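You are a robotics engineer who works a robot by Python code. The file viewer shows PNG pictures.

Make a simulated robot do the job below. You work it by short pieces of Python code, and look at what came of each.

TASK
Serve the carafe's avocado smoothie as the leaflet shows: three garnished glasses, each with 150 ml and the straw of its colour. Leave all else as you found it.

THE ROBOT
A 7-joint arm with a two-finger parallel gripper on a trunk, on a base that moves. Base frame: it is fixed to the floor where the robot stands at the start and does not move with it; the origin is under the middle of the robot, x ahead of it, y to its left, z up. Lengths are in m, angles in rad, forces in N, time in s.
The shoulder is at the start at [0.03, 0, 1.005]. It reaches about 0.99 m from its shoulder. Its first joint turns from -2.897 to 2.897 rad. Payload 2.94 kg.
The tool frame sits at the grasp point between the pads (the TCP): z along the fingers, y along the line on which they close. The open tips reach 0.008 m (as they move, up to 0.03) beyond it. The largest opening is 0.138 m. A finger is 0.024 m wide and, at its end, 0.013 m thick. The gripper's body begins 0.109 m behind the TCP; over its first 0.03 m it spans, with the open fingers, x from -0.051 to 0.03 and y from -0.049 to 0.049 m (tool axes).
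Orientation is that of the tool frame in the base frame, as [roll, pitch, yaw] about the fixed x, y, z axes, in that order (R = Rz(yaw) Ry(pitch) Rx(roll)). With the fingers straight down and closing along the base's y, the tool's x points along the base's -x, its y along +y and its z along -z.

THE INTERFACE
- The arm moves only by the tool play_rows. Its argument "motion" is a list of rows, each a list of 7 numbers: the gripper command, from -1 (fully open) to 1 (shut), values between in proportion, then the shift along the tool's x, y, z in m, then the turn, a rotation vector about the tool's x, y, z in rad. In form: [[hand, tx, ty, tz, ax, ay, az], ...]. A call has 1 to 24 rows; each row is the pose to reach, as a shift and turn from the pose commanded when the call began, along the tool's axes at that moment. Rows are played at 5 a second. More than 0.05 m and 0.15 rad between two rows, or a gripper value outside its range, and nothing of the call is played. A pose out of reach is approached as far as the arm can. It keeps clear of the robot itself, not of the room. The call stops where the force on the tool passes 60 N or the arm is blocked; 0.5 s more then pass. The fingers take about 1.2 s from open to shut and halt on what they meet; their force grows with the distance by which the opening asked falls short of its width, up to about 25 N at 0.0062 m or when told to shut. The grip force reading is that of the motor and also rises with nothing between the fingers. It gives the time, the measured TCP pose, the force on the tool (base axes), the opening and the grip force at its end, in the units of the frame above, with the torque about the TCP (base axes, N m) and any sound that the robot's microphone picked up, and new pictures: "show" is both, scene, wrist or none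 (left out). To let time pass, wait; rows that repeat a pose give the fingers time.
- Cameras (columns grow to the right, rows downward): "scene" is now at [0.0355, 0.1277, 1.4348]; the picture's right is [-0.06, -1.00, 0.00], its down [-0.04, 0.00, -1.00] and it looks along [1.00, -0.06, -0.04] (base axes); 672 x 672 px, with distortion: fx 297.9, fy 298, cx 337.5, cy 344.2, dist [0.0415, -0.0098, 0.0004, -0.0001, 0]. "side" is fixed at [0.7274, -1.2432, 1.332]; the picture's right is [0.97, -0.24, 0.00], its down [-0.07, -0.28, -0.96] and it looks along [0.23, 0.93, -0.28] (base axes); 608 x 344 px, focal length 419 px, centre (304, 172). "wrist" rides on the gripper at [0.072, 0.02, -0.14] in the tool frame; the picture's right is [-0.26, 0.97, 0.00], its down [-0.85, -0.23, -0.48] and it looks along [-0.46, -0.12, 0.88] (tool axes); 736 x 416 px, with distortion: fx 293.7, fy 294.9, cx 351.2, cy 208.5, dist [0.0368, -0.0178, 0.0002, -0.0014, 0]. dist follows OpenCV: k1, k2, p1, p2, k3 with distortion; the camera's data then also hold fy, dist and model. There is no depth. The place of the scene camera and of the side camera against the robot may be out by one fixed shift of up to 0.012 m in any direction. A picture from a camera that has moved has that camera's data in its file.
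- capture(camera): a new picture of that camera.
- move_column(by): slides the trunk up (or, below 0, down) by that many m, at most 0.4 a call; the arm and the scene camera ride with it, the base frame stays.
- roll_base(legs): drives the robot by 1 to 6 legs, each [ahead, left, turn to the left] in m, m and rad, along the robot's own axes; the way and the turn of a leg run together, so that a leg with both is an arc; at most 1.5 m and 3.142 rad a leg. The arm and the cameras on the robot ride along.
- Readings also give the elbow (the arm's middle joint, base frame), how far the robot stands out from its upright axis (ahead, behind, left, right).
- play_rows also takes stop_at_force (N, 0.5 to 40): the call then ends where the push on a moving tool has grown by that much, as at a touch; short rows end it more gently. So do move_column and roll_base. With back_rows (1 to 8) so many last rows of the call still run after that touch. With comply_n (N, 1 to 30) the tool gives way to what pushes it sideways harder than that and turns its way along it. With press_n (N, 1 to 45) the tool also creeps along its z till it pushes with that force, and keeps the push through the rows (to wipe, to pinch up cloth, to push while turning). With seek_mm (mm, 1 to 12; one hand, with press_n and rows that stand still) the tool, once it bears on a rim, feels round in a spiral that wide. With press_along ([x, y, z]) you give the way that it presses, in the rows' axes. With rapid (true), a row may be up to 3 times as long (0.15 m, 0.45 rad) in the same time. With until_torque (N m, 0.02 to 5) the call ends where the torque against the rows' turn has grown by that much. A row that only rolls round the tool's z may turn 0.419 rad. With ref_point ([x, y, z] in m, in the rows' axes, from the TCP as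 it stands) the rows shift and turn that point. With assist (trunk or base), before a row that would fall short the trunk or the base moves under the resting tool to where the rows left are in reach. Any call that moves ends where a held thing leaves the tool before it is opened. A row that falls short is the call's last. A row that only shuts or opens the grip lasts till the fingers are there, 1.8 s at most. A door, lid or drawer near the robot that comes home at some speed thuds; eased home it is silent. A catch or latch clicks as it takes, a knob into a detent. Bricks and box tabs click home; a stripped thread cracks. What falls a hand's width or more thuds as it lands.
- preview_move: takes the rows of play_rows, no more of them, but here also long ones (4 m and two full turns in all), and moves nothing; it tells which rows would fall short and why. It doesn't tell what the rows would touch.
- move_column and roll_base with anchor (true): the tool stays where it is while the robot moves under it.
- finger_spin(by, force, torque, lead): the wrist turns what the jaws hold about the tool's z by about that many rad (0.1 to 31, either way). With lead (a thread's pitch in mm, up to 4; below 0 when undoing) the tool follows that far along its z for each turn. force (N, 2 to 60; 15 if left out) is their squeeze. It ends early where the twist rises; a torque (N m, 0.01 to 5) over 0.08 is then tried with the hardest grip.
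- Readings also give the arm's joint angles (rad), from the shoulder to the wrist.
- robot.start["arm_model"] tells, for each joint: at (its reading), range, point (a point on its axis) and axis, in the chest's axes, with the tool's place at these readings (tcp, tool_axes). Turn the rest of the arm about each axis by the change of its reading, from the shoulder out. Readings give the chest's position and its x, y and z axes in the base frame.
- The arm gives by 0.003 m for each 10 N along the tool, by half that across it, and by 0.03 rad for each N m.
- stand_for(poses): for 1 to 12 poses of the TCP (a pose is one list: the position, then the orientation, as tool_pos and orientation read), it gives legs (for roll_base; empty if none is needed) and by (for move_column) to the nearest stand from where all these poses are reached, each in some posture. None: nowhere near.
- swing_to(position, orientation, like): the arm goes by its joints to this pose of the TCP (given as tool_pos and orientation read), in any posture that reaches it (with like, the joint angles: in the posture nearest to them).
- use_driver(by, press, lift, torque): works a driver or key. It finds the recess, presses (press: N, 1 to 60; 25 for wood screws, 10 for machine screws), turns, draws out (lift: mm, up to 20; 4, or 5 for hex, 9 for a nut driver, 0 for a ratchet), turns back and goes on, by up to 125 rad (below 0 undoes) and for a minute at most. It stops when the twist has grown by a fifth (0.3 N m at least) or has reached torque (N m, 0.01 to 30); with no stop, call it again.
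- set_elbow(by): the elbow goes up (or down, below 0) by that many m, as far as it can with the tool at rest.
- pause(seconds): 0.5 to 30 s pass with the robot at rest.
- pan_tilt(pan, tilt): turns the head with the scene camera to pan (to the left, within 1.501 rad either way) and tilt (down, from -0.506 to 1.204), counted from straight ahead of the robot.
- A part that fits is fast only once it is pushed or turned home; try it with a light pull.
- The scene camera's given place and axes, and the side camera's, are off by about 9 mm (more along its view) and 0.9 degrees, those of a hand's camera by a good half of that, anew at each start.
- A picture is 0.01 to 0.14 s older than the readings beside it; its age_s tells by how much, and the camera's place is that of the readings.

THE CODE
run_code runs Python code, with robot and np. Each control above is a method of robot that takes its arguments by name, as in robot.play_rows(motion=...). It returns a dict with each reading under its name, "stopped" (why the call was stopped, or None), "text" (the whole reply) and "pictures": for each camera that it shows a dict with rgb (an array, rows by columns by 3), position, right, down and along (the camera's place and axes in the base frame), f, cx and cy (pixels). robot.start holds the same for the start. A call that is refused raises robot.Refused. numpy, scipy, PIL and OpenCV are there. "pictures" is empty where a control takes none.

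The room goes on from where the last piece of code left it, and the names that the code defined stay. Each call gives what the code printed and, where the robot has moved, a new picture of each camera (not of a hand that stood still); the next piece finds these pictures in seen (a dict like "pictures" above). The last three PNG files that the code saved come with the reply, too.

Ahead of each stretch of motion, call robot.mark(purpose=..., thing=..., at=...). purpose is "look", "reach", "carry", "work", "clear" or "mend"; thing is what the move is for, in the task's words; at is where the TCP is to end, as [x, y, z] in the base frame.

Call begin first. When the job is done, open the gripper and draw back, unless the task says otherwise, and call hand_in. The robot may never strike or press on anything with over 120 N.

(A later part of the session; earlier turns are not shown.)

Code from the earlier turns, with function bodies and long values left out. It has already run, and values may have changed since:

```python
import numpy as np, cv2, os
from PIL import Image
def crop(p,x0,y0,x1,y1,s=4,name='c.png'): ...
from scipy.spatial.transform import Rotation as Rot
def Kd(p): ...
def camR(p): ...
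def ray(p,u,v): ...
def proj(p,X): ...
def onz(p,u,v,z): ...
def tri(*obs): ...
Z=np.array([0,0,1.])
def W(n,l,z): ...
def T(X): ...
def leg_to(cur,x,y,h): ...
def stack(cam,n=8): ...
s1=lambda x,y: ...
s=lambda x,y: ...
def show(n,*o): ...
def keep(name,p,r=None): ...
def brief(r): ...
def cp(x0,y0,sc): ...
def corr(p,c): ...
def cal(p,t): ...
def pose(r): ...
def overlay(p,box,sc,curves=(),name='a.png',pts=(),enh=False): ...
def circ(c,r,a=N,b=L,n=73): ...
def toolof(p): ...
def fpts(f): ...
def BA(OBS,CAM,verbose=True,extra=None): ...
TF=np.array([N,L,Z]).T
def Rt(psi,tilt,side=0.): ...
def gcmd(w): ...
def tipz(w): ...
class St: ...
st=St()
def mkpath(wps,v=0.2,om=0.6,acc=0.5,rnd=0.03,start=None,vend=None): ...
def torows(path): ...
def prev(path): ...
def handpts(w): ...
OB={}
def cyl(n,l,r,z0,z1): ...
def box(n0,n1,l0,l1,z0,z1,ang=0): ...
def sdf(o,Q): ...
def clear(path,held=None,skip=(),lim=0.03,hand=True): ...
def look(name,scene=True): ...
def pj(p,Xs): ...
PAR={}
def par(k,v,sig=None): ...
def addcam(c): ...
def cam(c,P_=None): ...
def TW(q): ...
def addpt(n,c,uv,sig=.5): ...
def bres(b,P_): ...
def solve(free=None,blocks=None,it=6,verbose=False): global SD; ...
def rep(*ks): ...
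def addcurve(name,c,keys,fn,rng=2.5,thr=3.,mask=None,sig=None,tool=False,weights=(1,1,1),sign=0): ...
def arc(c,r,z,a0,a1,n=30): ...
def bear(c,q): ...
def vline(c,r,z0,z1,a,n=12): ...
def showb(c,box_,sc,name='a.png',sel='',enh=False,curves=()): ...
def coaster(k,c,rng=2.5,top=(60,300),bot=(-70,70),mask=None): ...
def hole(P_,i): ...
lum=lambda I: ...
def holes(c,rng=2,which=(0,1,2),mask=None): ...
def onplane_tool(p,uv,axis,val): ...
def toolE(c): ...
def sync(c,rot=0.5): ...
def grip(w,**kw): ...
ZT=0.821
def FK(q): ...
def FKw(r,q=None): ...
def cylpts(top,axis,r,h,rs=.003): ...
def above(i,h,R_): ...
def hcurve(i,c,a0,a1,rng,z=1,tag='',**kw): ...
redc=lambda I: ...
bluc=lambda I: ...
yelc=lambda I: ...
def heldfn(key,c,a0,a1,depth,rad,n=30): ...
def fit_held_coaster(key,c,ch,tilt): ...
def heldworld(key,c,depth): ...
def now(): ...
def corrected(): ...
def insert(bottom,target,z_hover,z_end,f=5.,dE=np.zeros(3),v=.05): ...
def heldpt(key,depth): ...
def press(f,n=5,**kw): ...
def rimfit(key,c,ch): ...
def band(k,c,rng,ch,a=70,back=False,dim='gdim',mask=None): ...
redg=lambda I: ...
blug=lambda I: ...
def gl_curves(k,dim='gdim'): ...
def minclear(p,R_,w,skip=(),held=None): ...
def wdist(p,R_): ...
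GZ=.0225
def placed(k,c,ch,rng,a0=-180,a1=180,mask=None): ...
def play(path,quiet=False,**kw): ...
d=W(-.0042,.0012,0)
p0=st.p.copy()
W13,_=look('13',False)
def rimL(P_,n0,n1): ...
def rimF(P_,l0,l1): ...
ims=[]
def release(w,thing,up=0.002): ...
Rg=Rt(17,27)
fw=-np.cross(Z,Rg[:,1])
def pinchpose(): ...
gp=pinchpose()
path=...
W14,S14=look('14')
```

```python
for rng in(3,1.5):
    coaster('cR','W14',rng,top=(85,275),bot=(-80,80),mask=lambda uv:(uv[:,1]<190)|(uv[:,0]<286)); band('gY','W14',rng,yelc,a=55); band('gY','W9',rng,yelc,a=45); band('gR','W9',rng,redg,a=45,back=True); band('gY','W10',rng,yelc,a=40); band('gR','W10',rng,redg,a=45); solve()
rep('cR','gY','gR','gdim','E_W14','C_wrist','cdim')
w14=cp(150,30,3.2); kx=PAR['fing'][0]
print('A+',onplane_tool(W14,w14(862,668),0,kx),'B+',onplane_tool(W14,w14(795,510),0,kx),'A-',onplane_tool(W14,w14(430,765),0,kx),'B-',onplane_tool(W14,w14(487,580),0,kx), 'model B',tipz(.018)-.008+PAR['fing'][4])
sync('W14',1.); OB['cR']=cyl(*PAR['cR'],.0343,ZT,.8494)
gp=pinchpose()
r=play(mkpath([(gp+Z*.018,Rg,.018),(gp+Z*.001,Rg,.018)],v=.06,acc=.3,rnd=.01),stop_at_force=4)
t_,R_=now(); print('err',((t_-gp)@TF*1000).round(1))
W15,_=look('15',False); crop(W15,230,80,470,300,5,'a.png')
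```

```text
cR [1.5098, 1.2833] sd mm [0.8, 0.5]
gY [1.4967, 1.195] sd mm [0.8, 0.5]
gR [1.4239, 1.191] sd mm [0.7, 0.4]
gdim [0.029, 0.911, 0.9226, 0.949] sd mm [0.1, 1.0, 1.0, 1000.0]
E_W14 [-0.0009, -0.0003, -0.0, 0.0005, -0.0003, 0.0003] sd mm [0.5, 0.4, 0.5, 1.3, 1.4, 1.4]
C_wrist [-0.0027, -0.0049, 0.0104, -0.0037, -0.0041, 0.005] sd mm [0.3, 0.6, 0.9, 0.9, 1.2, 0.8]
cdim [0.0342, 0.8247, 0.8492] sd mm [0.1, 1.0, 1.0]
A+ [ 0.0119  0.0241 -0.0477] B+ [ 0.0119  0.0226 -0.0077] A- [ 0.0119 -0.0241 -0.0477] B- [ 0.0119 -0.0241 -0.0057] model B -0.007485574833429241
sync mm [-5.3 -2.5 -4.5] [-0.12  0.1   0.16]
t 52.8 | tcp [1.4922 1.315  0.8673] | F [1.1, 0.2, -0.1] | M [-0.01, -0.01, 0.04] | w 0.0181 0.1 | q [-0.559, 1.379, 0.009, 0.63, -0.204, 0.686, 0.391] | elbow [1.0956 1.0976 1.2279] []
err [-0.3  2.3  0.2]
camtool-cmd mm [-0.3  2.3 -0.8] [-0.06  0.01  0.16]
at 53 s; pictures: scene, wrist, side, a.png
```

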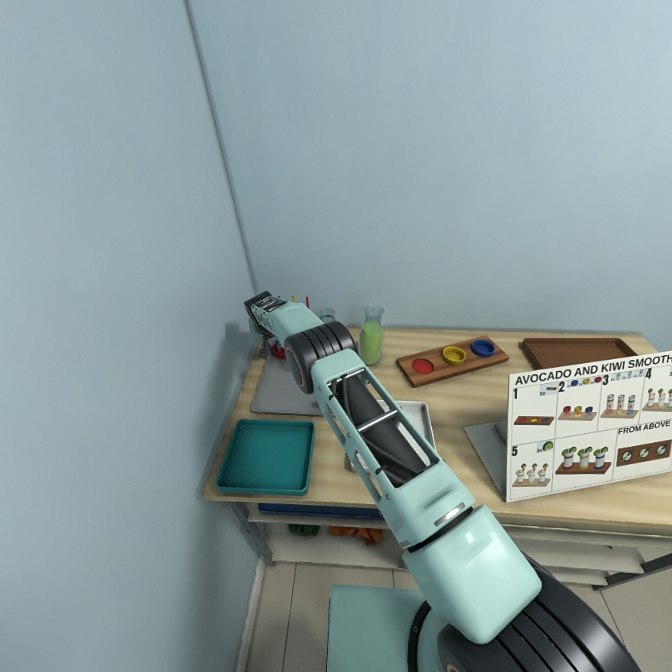

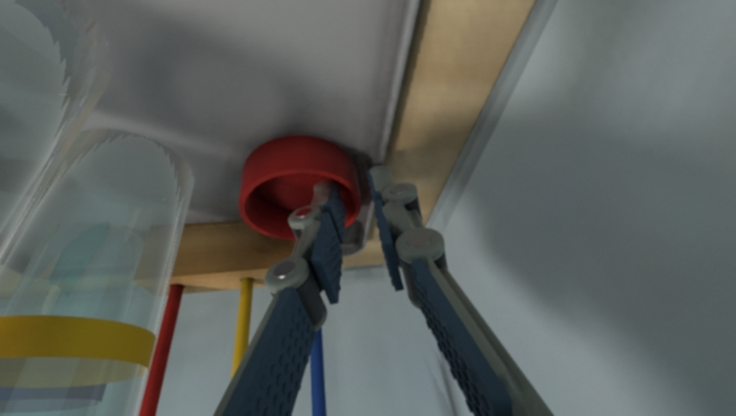

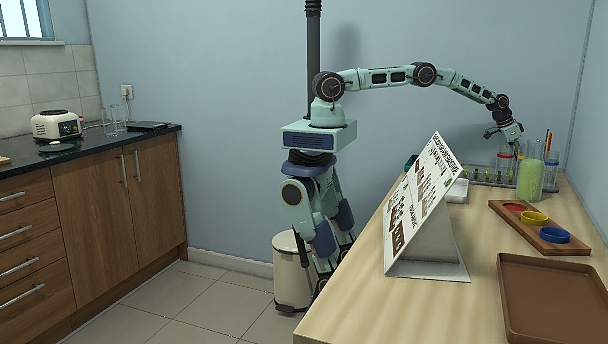

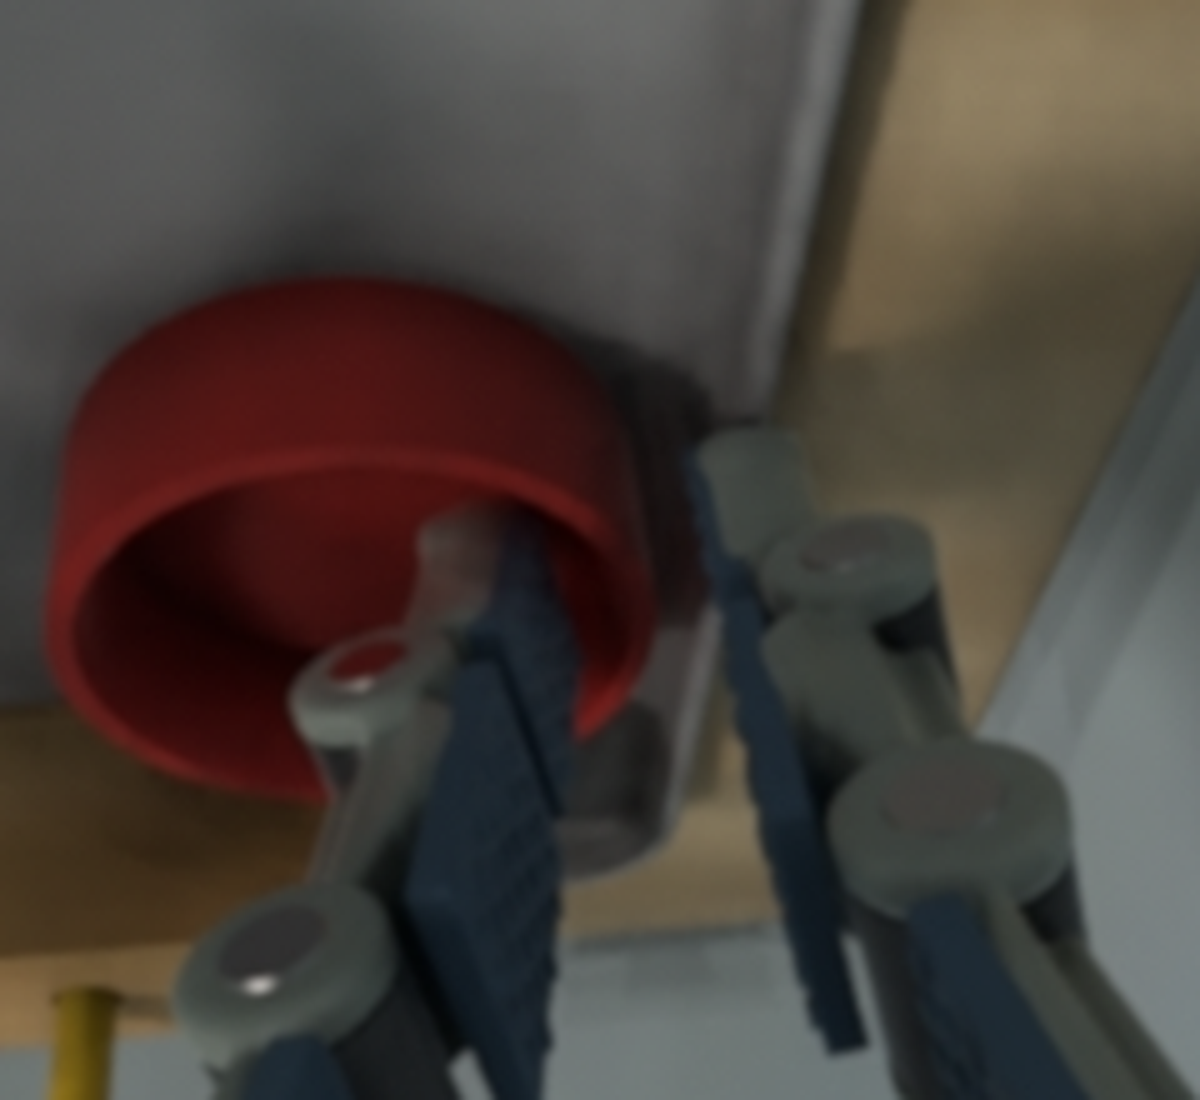

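```python
r=play([(st.p,st.R,.011),(st.p,st.R,.006),(st.p,st.R,0)])
W16,_=look('16',False); addcam('W16'); crop(W16,230,80,470,300,5,'a.png')
t_,R_=toolof(W16); hrim=R_.T@(W(*PAR['cR'],PAR['cdim'][2])-t_); hax=R_.T@Z; print(hrim,hax)
def fit_red(key,c,init):
    par(key,init,[.005]*3+[.1,.1])
    m=lambda uv:(uv[:,1]<178)|(uv[:,0]<288)
    for rng in(5,3,1.5):
        addcurve(key+c+'t',c,[key,'cdim'],heldfn(key,c,170,275,lambda P_:0,lambda P_:P_['cdim'][0]),rng,weights=redg,tool=True,mask=m)
        addcurve(key+c+'b',c,[key,'cdim'],heldfn(key,c,-70,70,lambda P_:.0245,lambda P_:P_['cdim'][0]),rng,weights=redg,tool=True,mask=m)
        addcurve(key+c+'i',c,[key,'cdim'],heldfn(key,c,-70,30,lambda P_:0,lambda P_:P_['cdim'][0]),min(rng,2),weights=lum,tool=True,mask=m)
        solve([key])
    rep(key); print('tilt',np.degrees(PAR[key][3:]).round(2))
fit_red('hR16','W16',np.r_[hrim,0,np.radians(27)]); print(heldworld('hR16','W16',.0245))
_=showb('W16',(220,110,400,260),7,'b.png',enh=True)
```

```text
t 54.2 | tcp [1.4921 1.3137 0.8678] | F [0.5, -0.1, 0.1] | M [-0.01, 0.0, 0.04] | w 0.0064 24.4 | q [-0.559, 1.377, 0.009, 0.63, -0.202, 0.686, 0.391] | elbow [1.094  1.0986 1.2271] ['mean force: [-0.01, 0.09, -0.07]']
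camtool-cmd mm [-0.6  2.   1.4] [-0.02  0.01  0.05]
[ 0.00044523 -0.03313492  0.02032452] [-4.53714354e-01 -2.86672481e-04 -8.91147128e-01]
hR16 [-0.0007, -0.0317, 0.0155, -0.0356, 0.4097] sd mm [0.2, 0.2, 0.5, 7.5, 4.6]
tilt [-2.04 23.48]
(array([1.5095, 1.2855, 0.8295]), array([2.76, 2.91]))
at 54 s; pictures: scene, wrist, side, a.png, b.png
```

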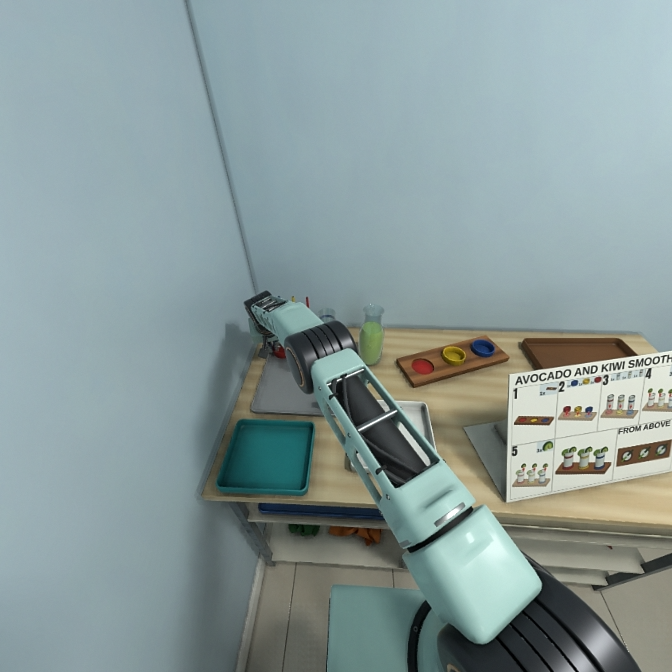

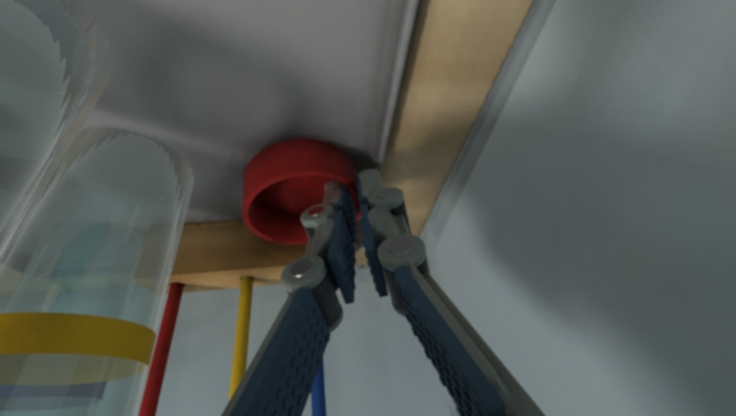

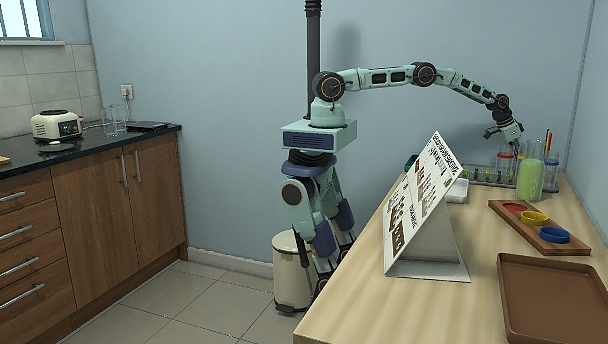

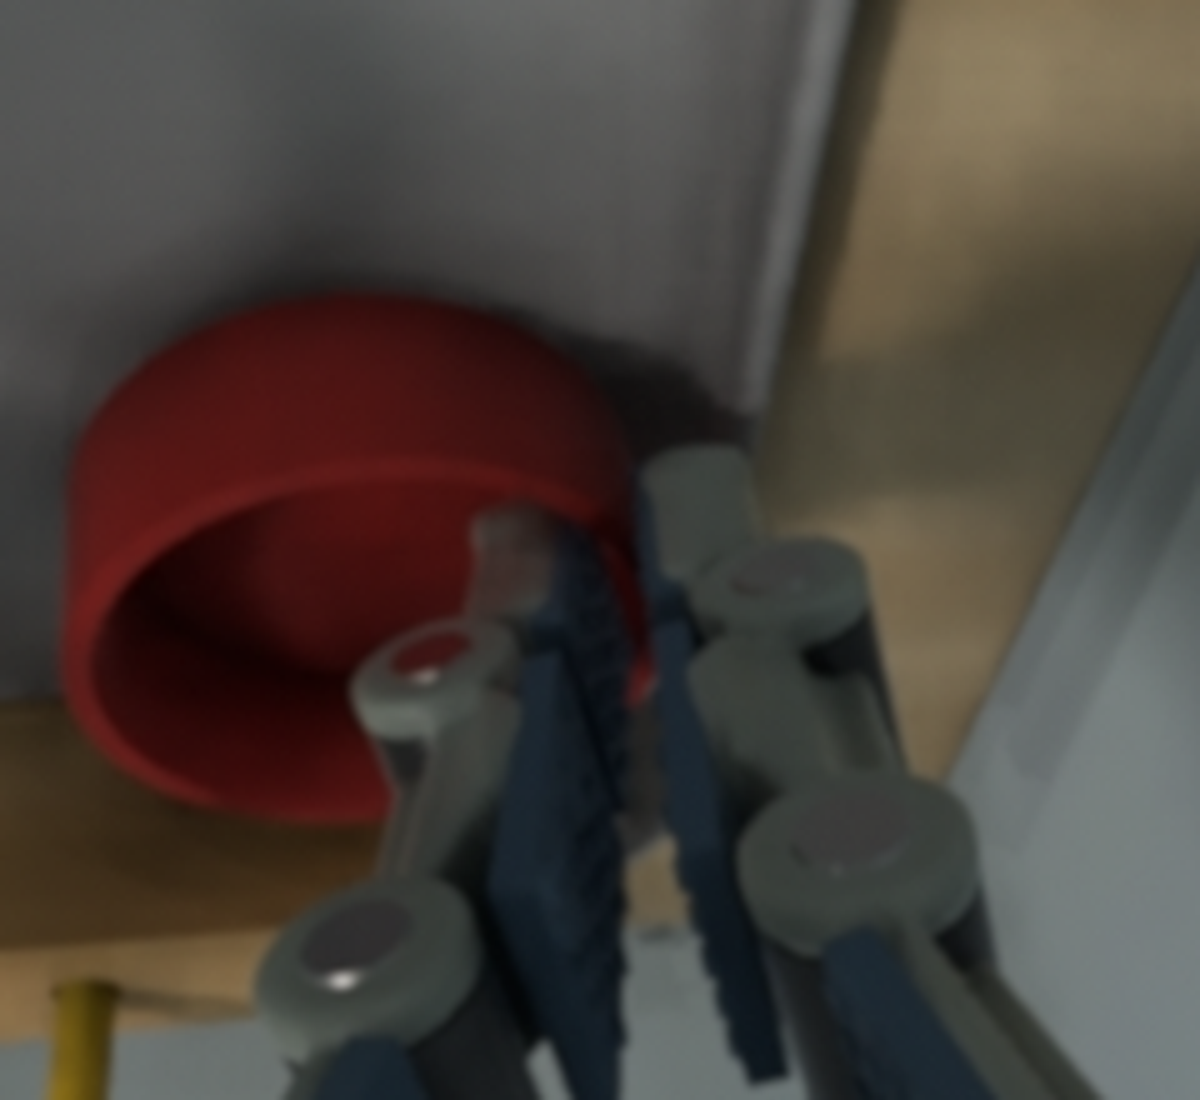

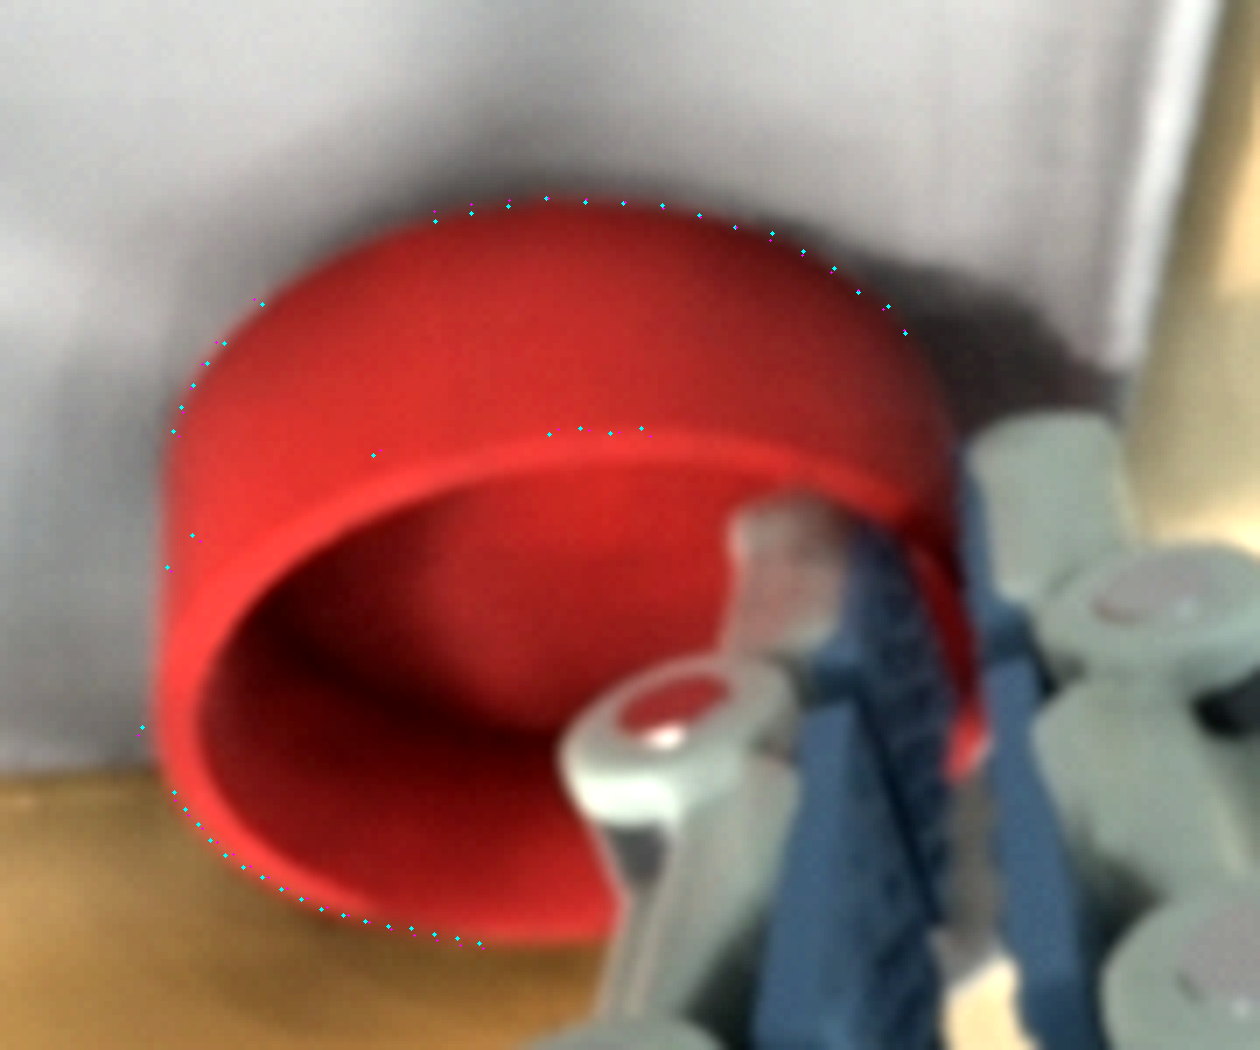

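```python
sync('W16'); OB.pop('cR')
hrim=PAR['hR16'][:3]; hax=-Rot.from_rotvec(np.r_[PAR['hR16'][3:],0]).as_matrix()[:,2]
held=cylpts(hrim,hax,.0341,.0245)
Rp=Rt(-5,25)
path=mkpath([(st.p+W(-.012,0,.04),Rg,0),(st.p+W(-.13,-.02,.135),Rg),(W(1.35,1.05,1.02),Rt(8,26)),(above(0,.09,Rp)+W(-.04,.02,0),Rp),(above(0,.02,Rp),Rp)],v=.22,rnd=.05)
clear(path,held); prev(path)
robot.mark(purpose='carry',thing='red coaster',at=list(above(0,-.006,Rp)))
r=play(path)
W17,S17=look('17'); addcam('W17')
fit_red('hR17','W17',PAR['hR16']); print(heldworld('hR17','W17',.0245),hole(PAR,0))
_=showb('W17',(100,40,520,300),3.5,curves=[arc(hole(PAR,0),.0356,.8387,0,360,60)])
```

```text
sync mm [-0.6  2.   1.4] [-0.02  0.01  0.05]
clear: {'gR': (np.float64(9.1), 4.7, [-0.001, -0.061, 0.04]), 'blk': (np.float64(14.8), 0.0, [-0.019, -0.041, 0.047]), 'table': (np.float64(20.2), 0.0, [0.031, -0.049, 0.026]), 'board': (np.float64(20.4), 17.0, [0.025, -0.056, 0.029]), 'gY': (np.float64(24.4), 0.7, [0.01, -0.061, 0.015]), 'sB': (np.float64(26.8), 0.0, [-0.019, -0.041, 0.047])} rows 18
preview: every row is in reach
t 58.3 | tcp [1.4481 0.858  0.8984] | F [-0.5, 0.5, -0.2] | M [0.03, 0.0, -0.01] | w 0.0064 23.4 | q [0.094, 0.876, 0.026, 1.592, -0.119, 0.237, 0.112] | elbow [1.0867 0.8813 1.3935] []
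camtool-cmd mm [ 2.6  1.8 -1. ] [-0.31 -0.16  0.22]
hR17 [-0.0016, -0.0308, 0.0172, 0.0543, 0.4648] sd mm [0.1, 0.2, 0.5, 6.9, 3.9]
tilt [ 3.11 26.63]
(array([1.4538, 0.8232, 0.8572]), array([-1.74, -3.16])) [1.45020019 0.82199935]
at 58 s; pictures: scene, wrist, side, a.png
```

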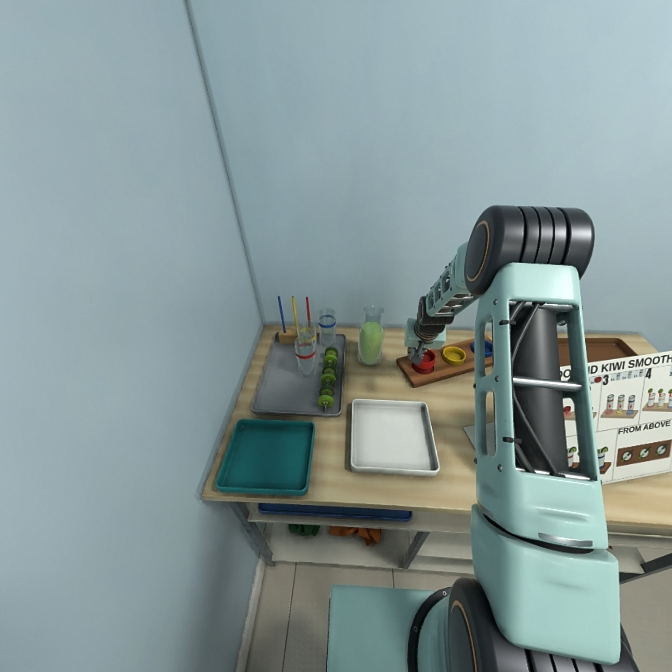

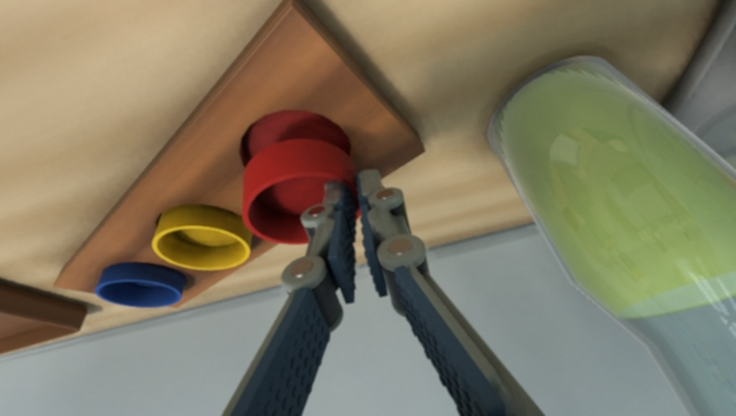

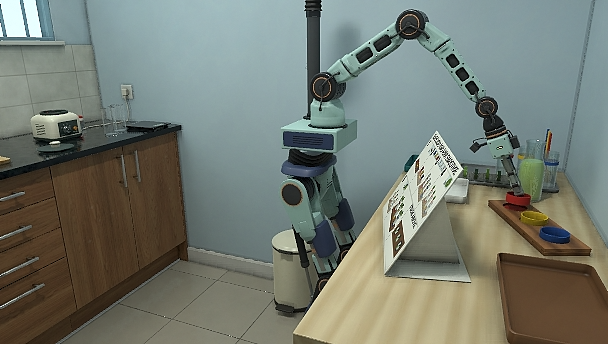

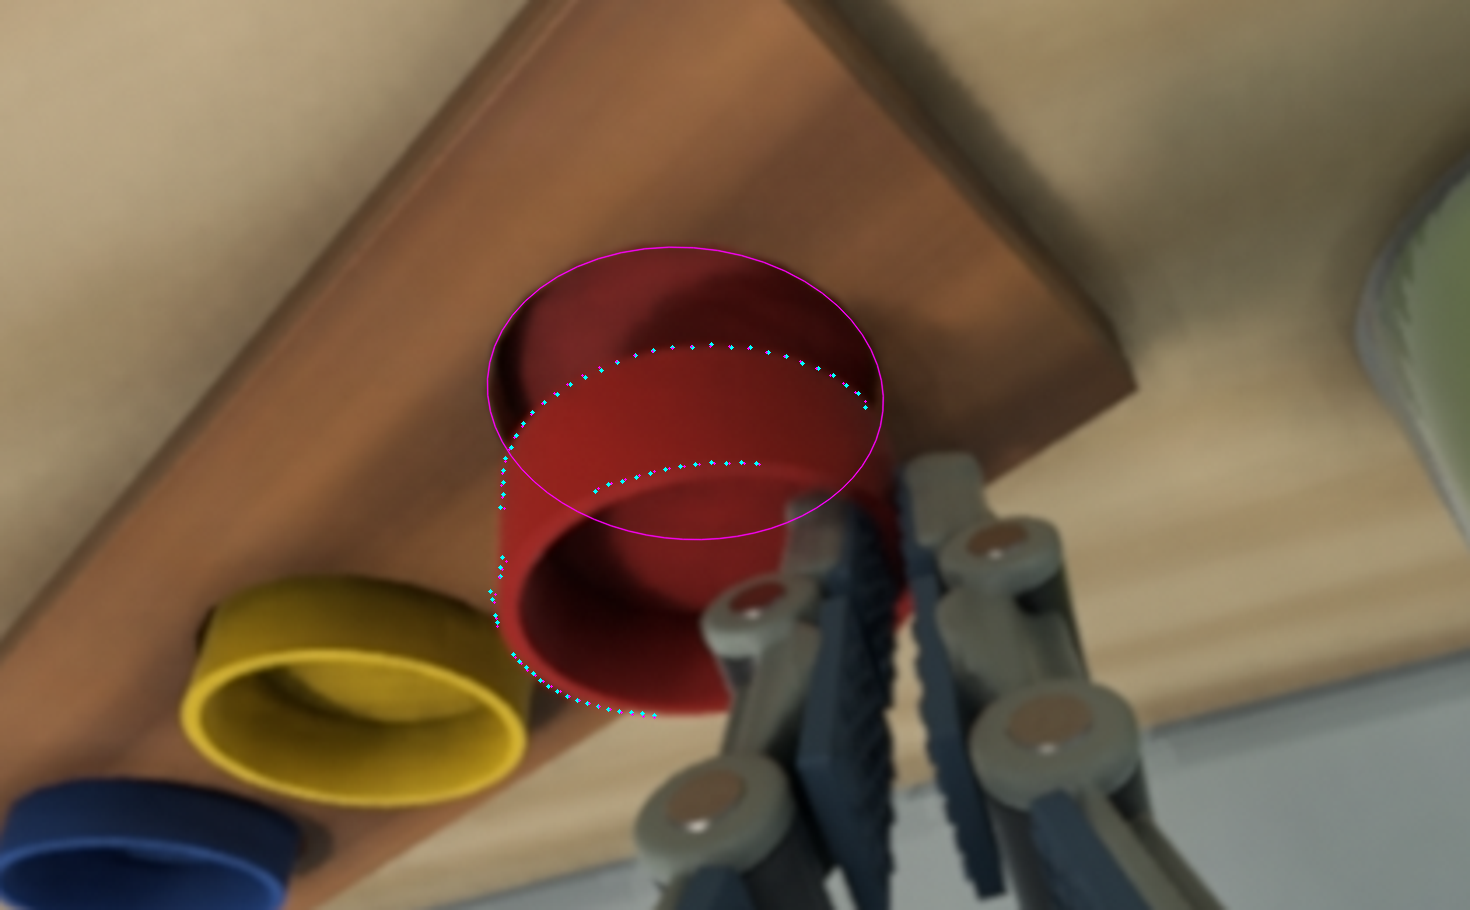

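```python
par('cBp',hole(PAR,2)); par('cin',[.031])
def inner(k,c,rng,a0=-80,a1=80,z='cpd',zi=0):
    b=bear(c,PAR[k]); addcurve(k+c+'in%d'%a0,c,[k,z,'cin'],lambda P_:arc(P_[k],P_['cin'][0],P_[z][zi],b+a0,b+a1),rng,weights=lum)
w17=cp(100,40,3.5)
for rng in(2.5,1.5):
    placed('cYp','W17',yelc,rng,80,280); placed('cBp','W17',blug,rng,90,270); placed('cYp','W13',yelc,rng,100,290); placed('cYp','S17',yelc,1.2,100,260);placed('cYp','S14',yelc,1.2,100,260); placed('cBp','S14',blug,1.2,100,260)
    inner('cYp','W17',1.5); inner('cY4','W4',rng,z='cdim',zi=2); hcurve(0,'W17',-85,80,rng,weights=lambda I:I[...,1])
    addpt('bBL','W17',w17(1139,387),.7); solve()
rep('cYp','cBp','cpd','cin','brd','hdim','E_W17')
def fit_red(key,c,init,sig=[.003,.001,.003,.008,.05]):
    par(key,init,sig)
    m=lambda uv:(uv[:,1]<178)|(uv[:,0]<292)
    for rng in(3,1.5,1.2):
        addcurve(key+c+'t',c,[key,'cdim'],heldfn(key,c,170,290,lambda P_:0,lambda P_:P_['cdim'][0]),rng,weights=lambda I:I[...,0]-I[...,1],tool=True,mask=m)
        addcurve(key+c+'b',c,[key,'cdim'],heldfn(key,c,-60,70,lambda P_:.0245,lambda P_:P_['cdim'][0]),rng,weights=lum,tool=True,mask=m)
        addcurve(key+c+'i',c,[key,'cdim'],heldfn(key,c,-110,30,lambda P_:0,lambda P_:P_['cin'][0]),min(rng,2),weights=lum,tool=True,mask=m)
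        solve([key])
    rep(key); print('tilt',np.degrees(PAR[key][3:]).round(2))
fit_red('hR17','W17',np.r_[PAR['hR17'][0],-.0312,.017,0,.45]); b_,tl=heldworld('hR17','W17',.0245); print(b_,tl,hole(PAR,0))
_=showb('W17',(200,90,400,260),7,enh=True)
d=W(*hole(PAR,0),.8425)-TW(b_)[0]
r=play(mkpath([(st.p+d*[1,1,.4],),(st.p+d,)],v=.04,acc=.2,rnd=.006))
W18,_=look('18',False); addcam('W18')
for rng in(2.5,1.5):
    placed('cYp','W18',yelc,rng,100,280); placed('cBp','W18',blug,rng,90,270); hcurve(0,'W18',-70,60,rng,weights=lambda I:I[...,1]); solve(['E_W18'])
print(heldworld('hR17','W18',.0245),hole(PAR,0)); _=showb('W18',(200,90,400,260),7,'b.png',enh=True)
```

```text
cYp [1.4933, 0.7172] sd mm [0.7, 0.3]
cBp [1.5316, 0.6149] sd mm [0.9, 0.7]
cpd [0.8571] sd mm [1.0]
cin [0.0313] sd mm [0.1]
brd [1.4916, 0.718, 0.3817, 0.1118] sd mm [0.6, 0.3, 1.3, 0.2]
hdim [0.0355, 0.8395, 0.828] sd mm [0.1, 1.0, 1000.0]
E_W17 [-0.0004, 0.0009, -0.0006, -0.0004, 0.0001, -0.001] sd mm [0.4, 0.4, 0.5, 1.3, 1.4, 1.3]
hR17 [-0.0015, -0.0305, 0.016, 0.0223, 0.4659] sd mm [0.1, 0.2, 0.4, 6.7, 4.3]
tilt [ 1.28 26.69]
[1.4532 0.8238 0.8593] [-1.62 -1.44] [1.4499505  0.82181643]
t 59.4 | tcp [1.4456 0.8542 0.8811] | F [-0.4, 0.3, 0.3] | M [0.02, 0.03, 0.02] | w 0.0064 23.9 | q [0.099, 0.904, 0.023, 1.599, -0.119, 0.201, 0.108] | elbow [1.0937 0.8792 1.3892] []
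camtool-cmd mm [ 1.4  1.4 -0.3] [-0.38 -0.15  0.22]
(array([1.4492, 0.8211, 0.8422]), array([-1.62, -1.5 ])) [1.4499505  0.82181643]
at 59 s; pictures: scene, wrist, side, a.png, b.png
```

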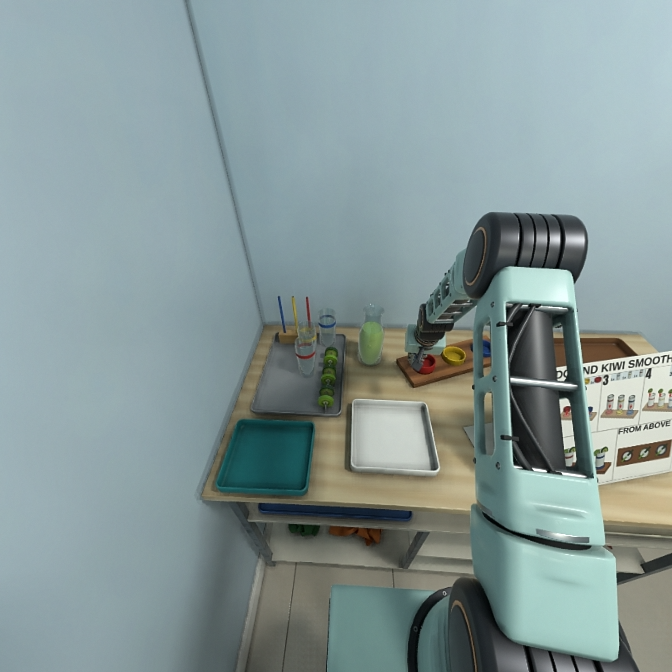

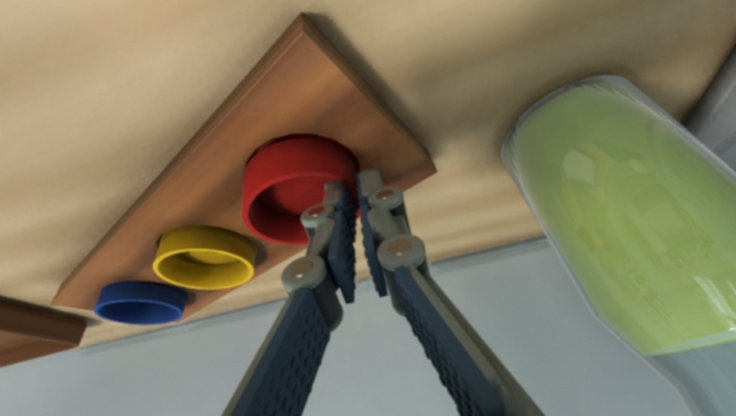

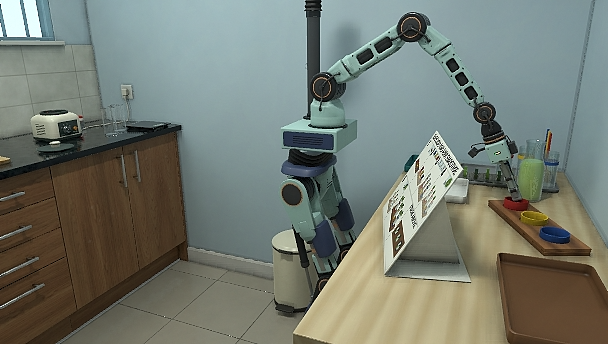

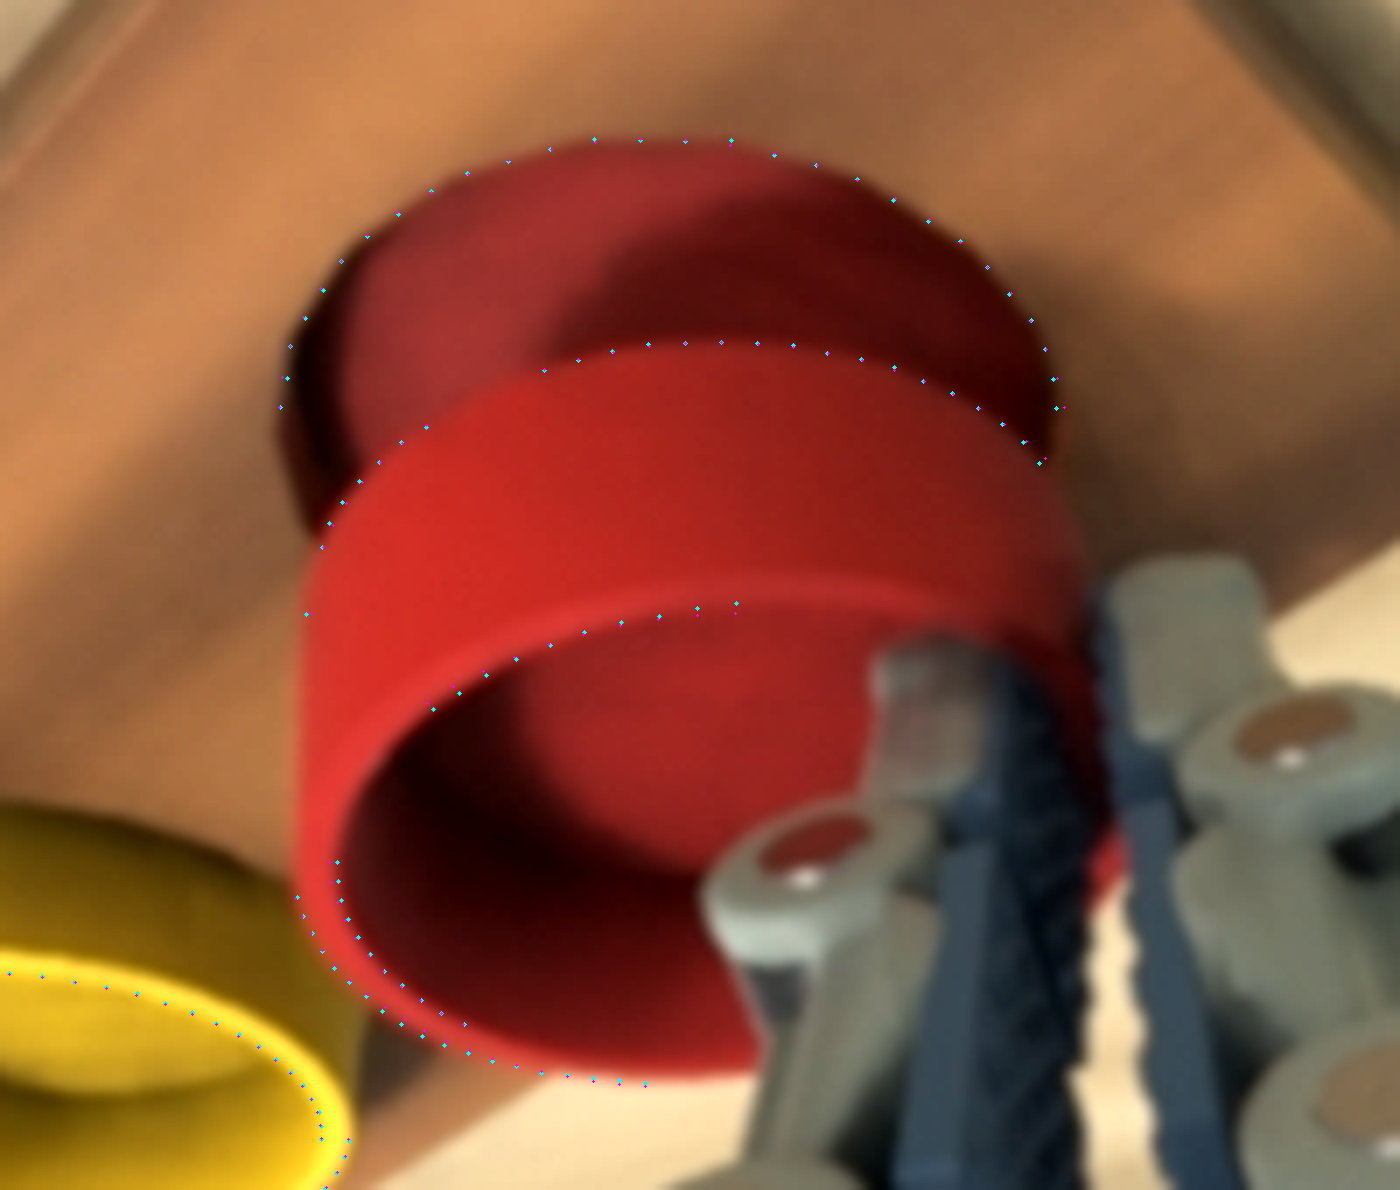

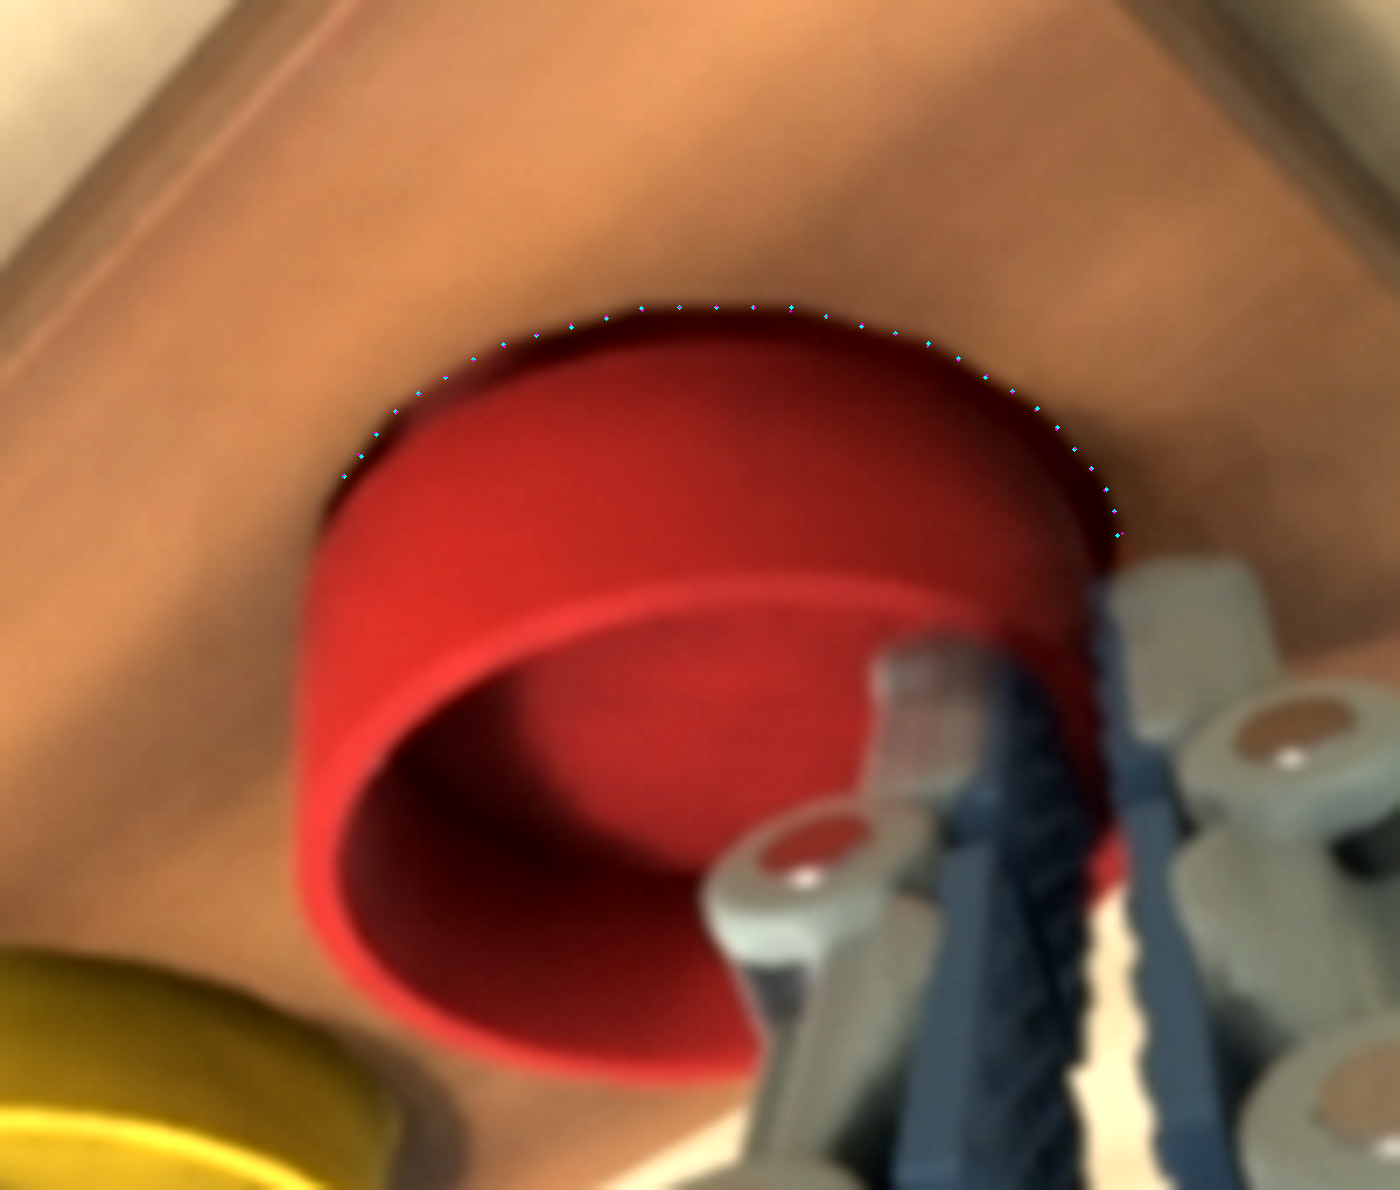

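```python
d=W(.0005,.0006,0); p0=st.p.copy()
r=play([(p0+d-Z*z,st.R,0) for z in(.002,.005,.008,.011,.013,.015,.017)],stop_at_force=5)
W19,_=look('19',False); addcam('W19')
for rng in(2.5,1.5):
    placed('cYp','W19',yelc,rng,100,280); placed('cBp','W19',blug,rng,90,270); hcurve(0,'W19',-70,60,rng,weights=lambda I:I[...,1]); solve(['E_W19'])
print(heldworld('hR17','W19',.0245),hole(PAR,0)); _=showb('W19',(200,90,400,260),7,'b.png',enh=True)
```

```text
!! stopped in row 5: the force on the tool changed by as much as was asked; the commanded pose now lies on the row's line, as far along as the tool got
t 60.8 | tcp [1.4442 0.8557 0.8759] | F [0.9, 2.1, 0.4] | M [0.05, -0.03, -0.06] | w 0.0064 24.0 | q [0.096, 0.913, 0.023, 1.599, -0.119, 0.192, 0.11] | elbow [1.0945 0.8789 1.3873] []
camtool-cmd mm [0. 0. 0.] [-0.34 -0.11  0.25]
(array([1.4489, 0.8224, 0.8372]), array([-1.6 , -1.49])) [1.4499505  0.82181643]
at 61 s; pictures: scene, wrist, side, b.png
```

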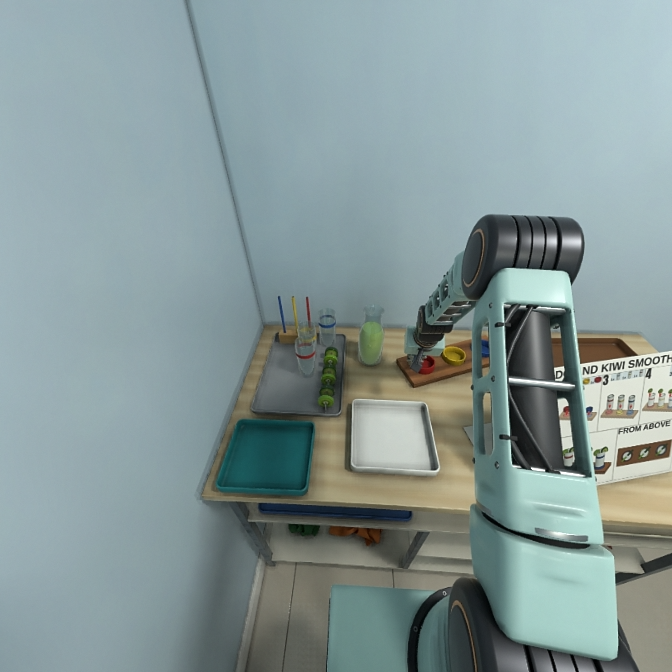

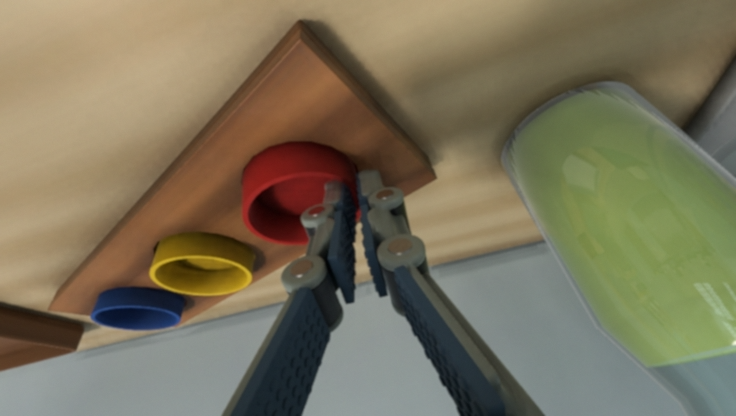

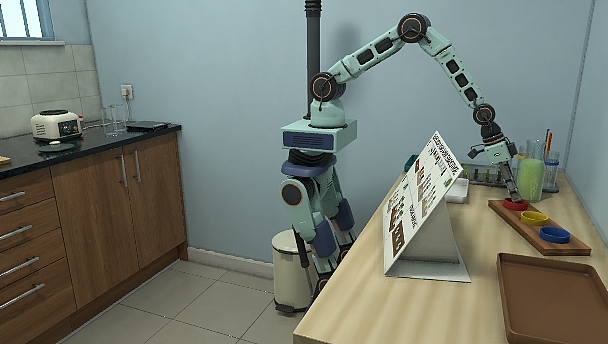

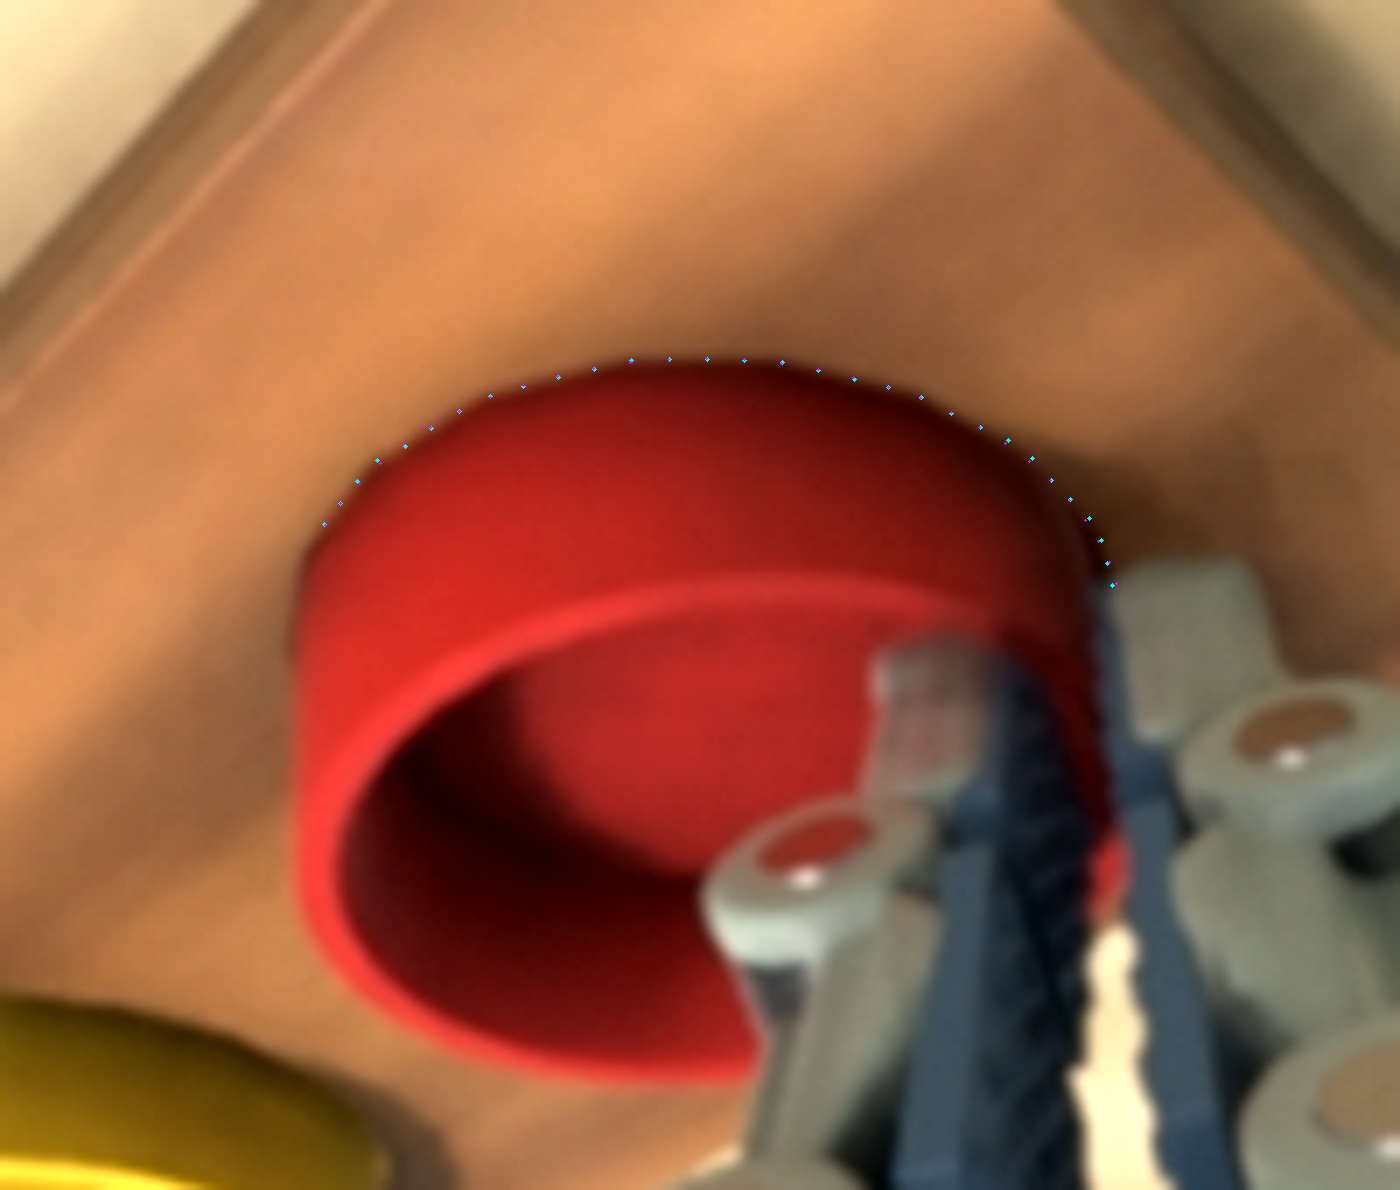

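```python
d=W(.0005,.0012,0); p0=st.p.copy()
r=play([(p0+d-Z*z,st.R,0) for z in(.001,.003,.005,.007,.009,.011)],stop_at_force=8)
W20,_=look('20',False); addcam('W20')
for rng in(2.5,1.5):
    placed('cYp','W20',yelc,rng,100,280); placed('cBp','W20',blug,rng,90,270); hcurve(0,'W20',-70,60,rng,weights=lambda I:I[...,1]); solve(['E_W20'])
print(heldworld('hR17','W20',.0245),hole(PAR,0)); _=showb('W20',(200,90,400,260),7,'b.png',enh=True,curves=[arc(hole(PAR,0),.0342,PAR['cpd'][0],0,360,60)])
```

```text
!! stopped in row 4: the force on the tool changed by as much as was asked; the commanded pose now lies on the row's line, as far along as the tool got
t 62.2 | tcp [1.4448 0.8557 0.8758] | F [-0.9, 2.0, 2.4] | M [0.02, -0.02, -0.07] | w 0.0064 24.2 | q [0.093, 0.915, 0.017, 1.595, -0.117, 0.194, 0.113] | elbow [1.0976 0.8841 1.3846] []
camtool-cmd mm [0. 0. 0.] [-0.35 -0.14  0.11]
(array([1.4492, 0.8227, 0.8373]), array([-1.63, -1.49])) [1.4499505  0.82181643]
at 62 s; pictures: scene, wrist, side, b.png
```

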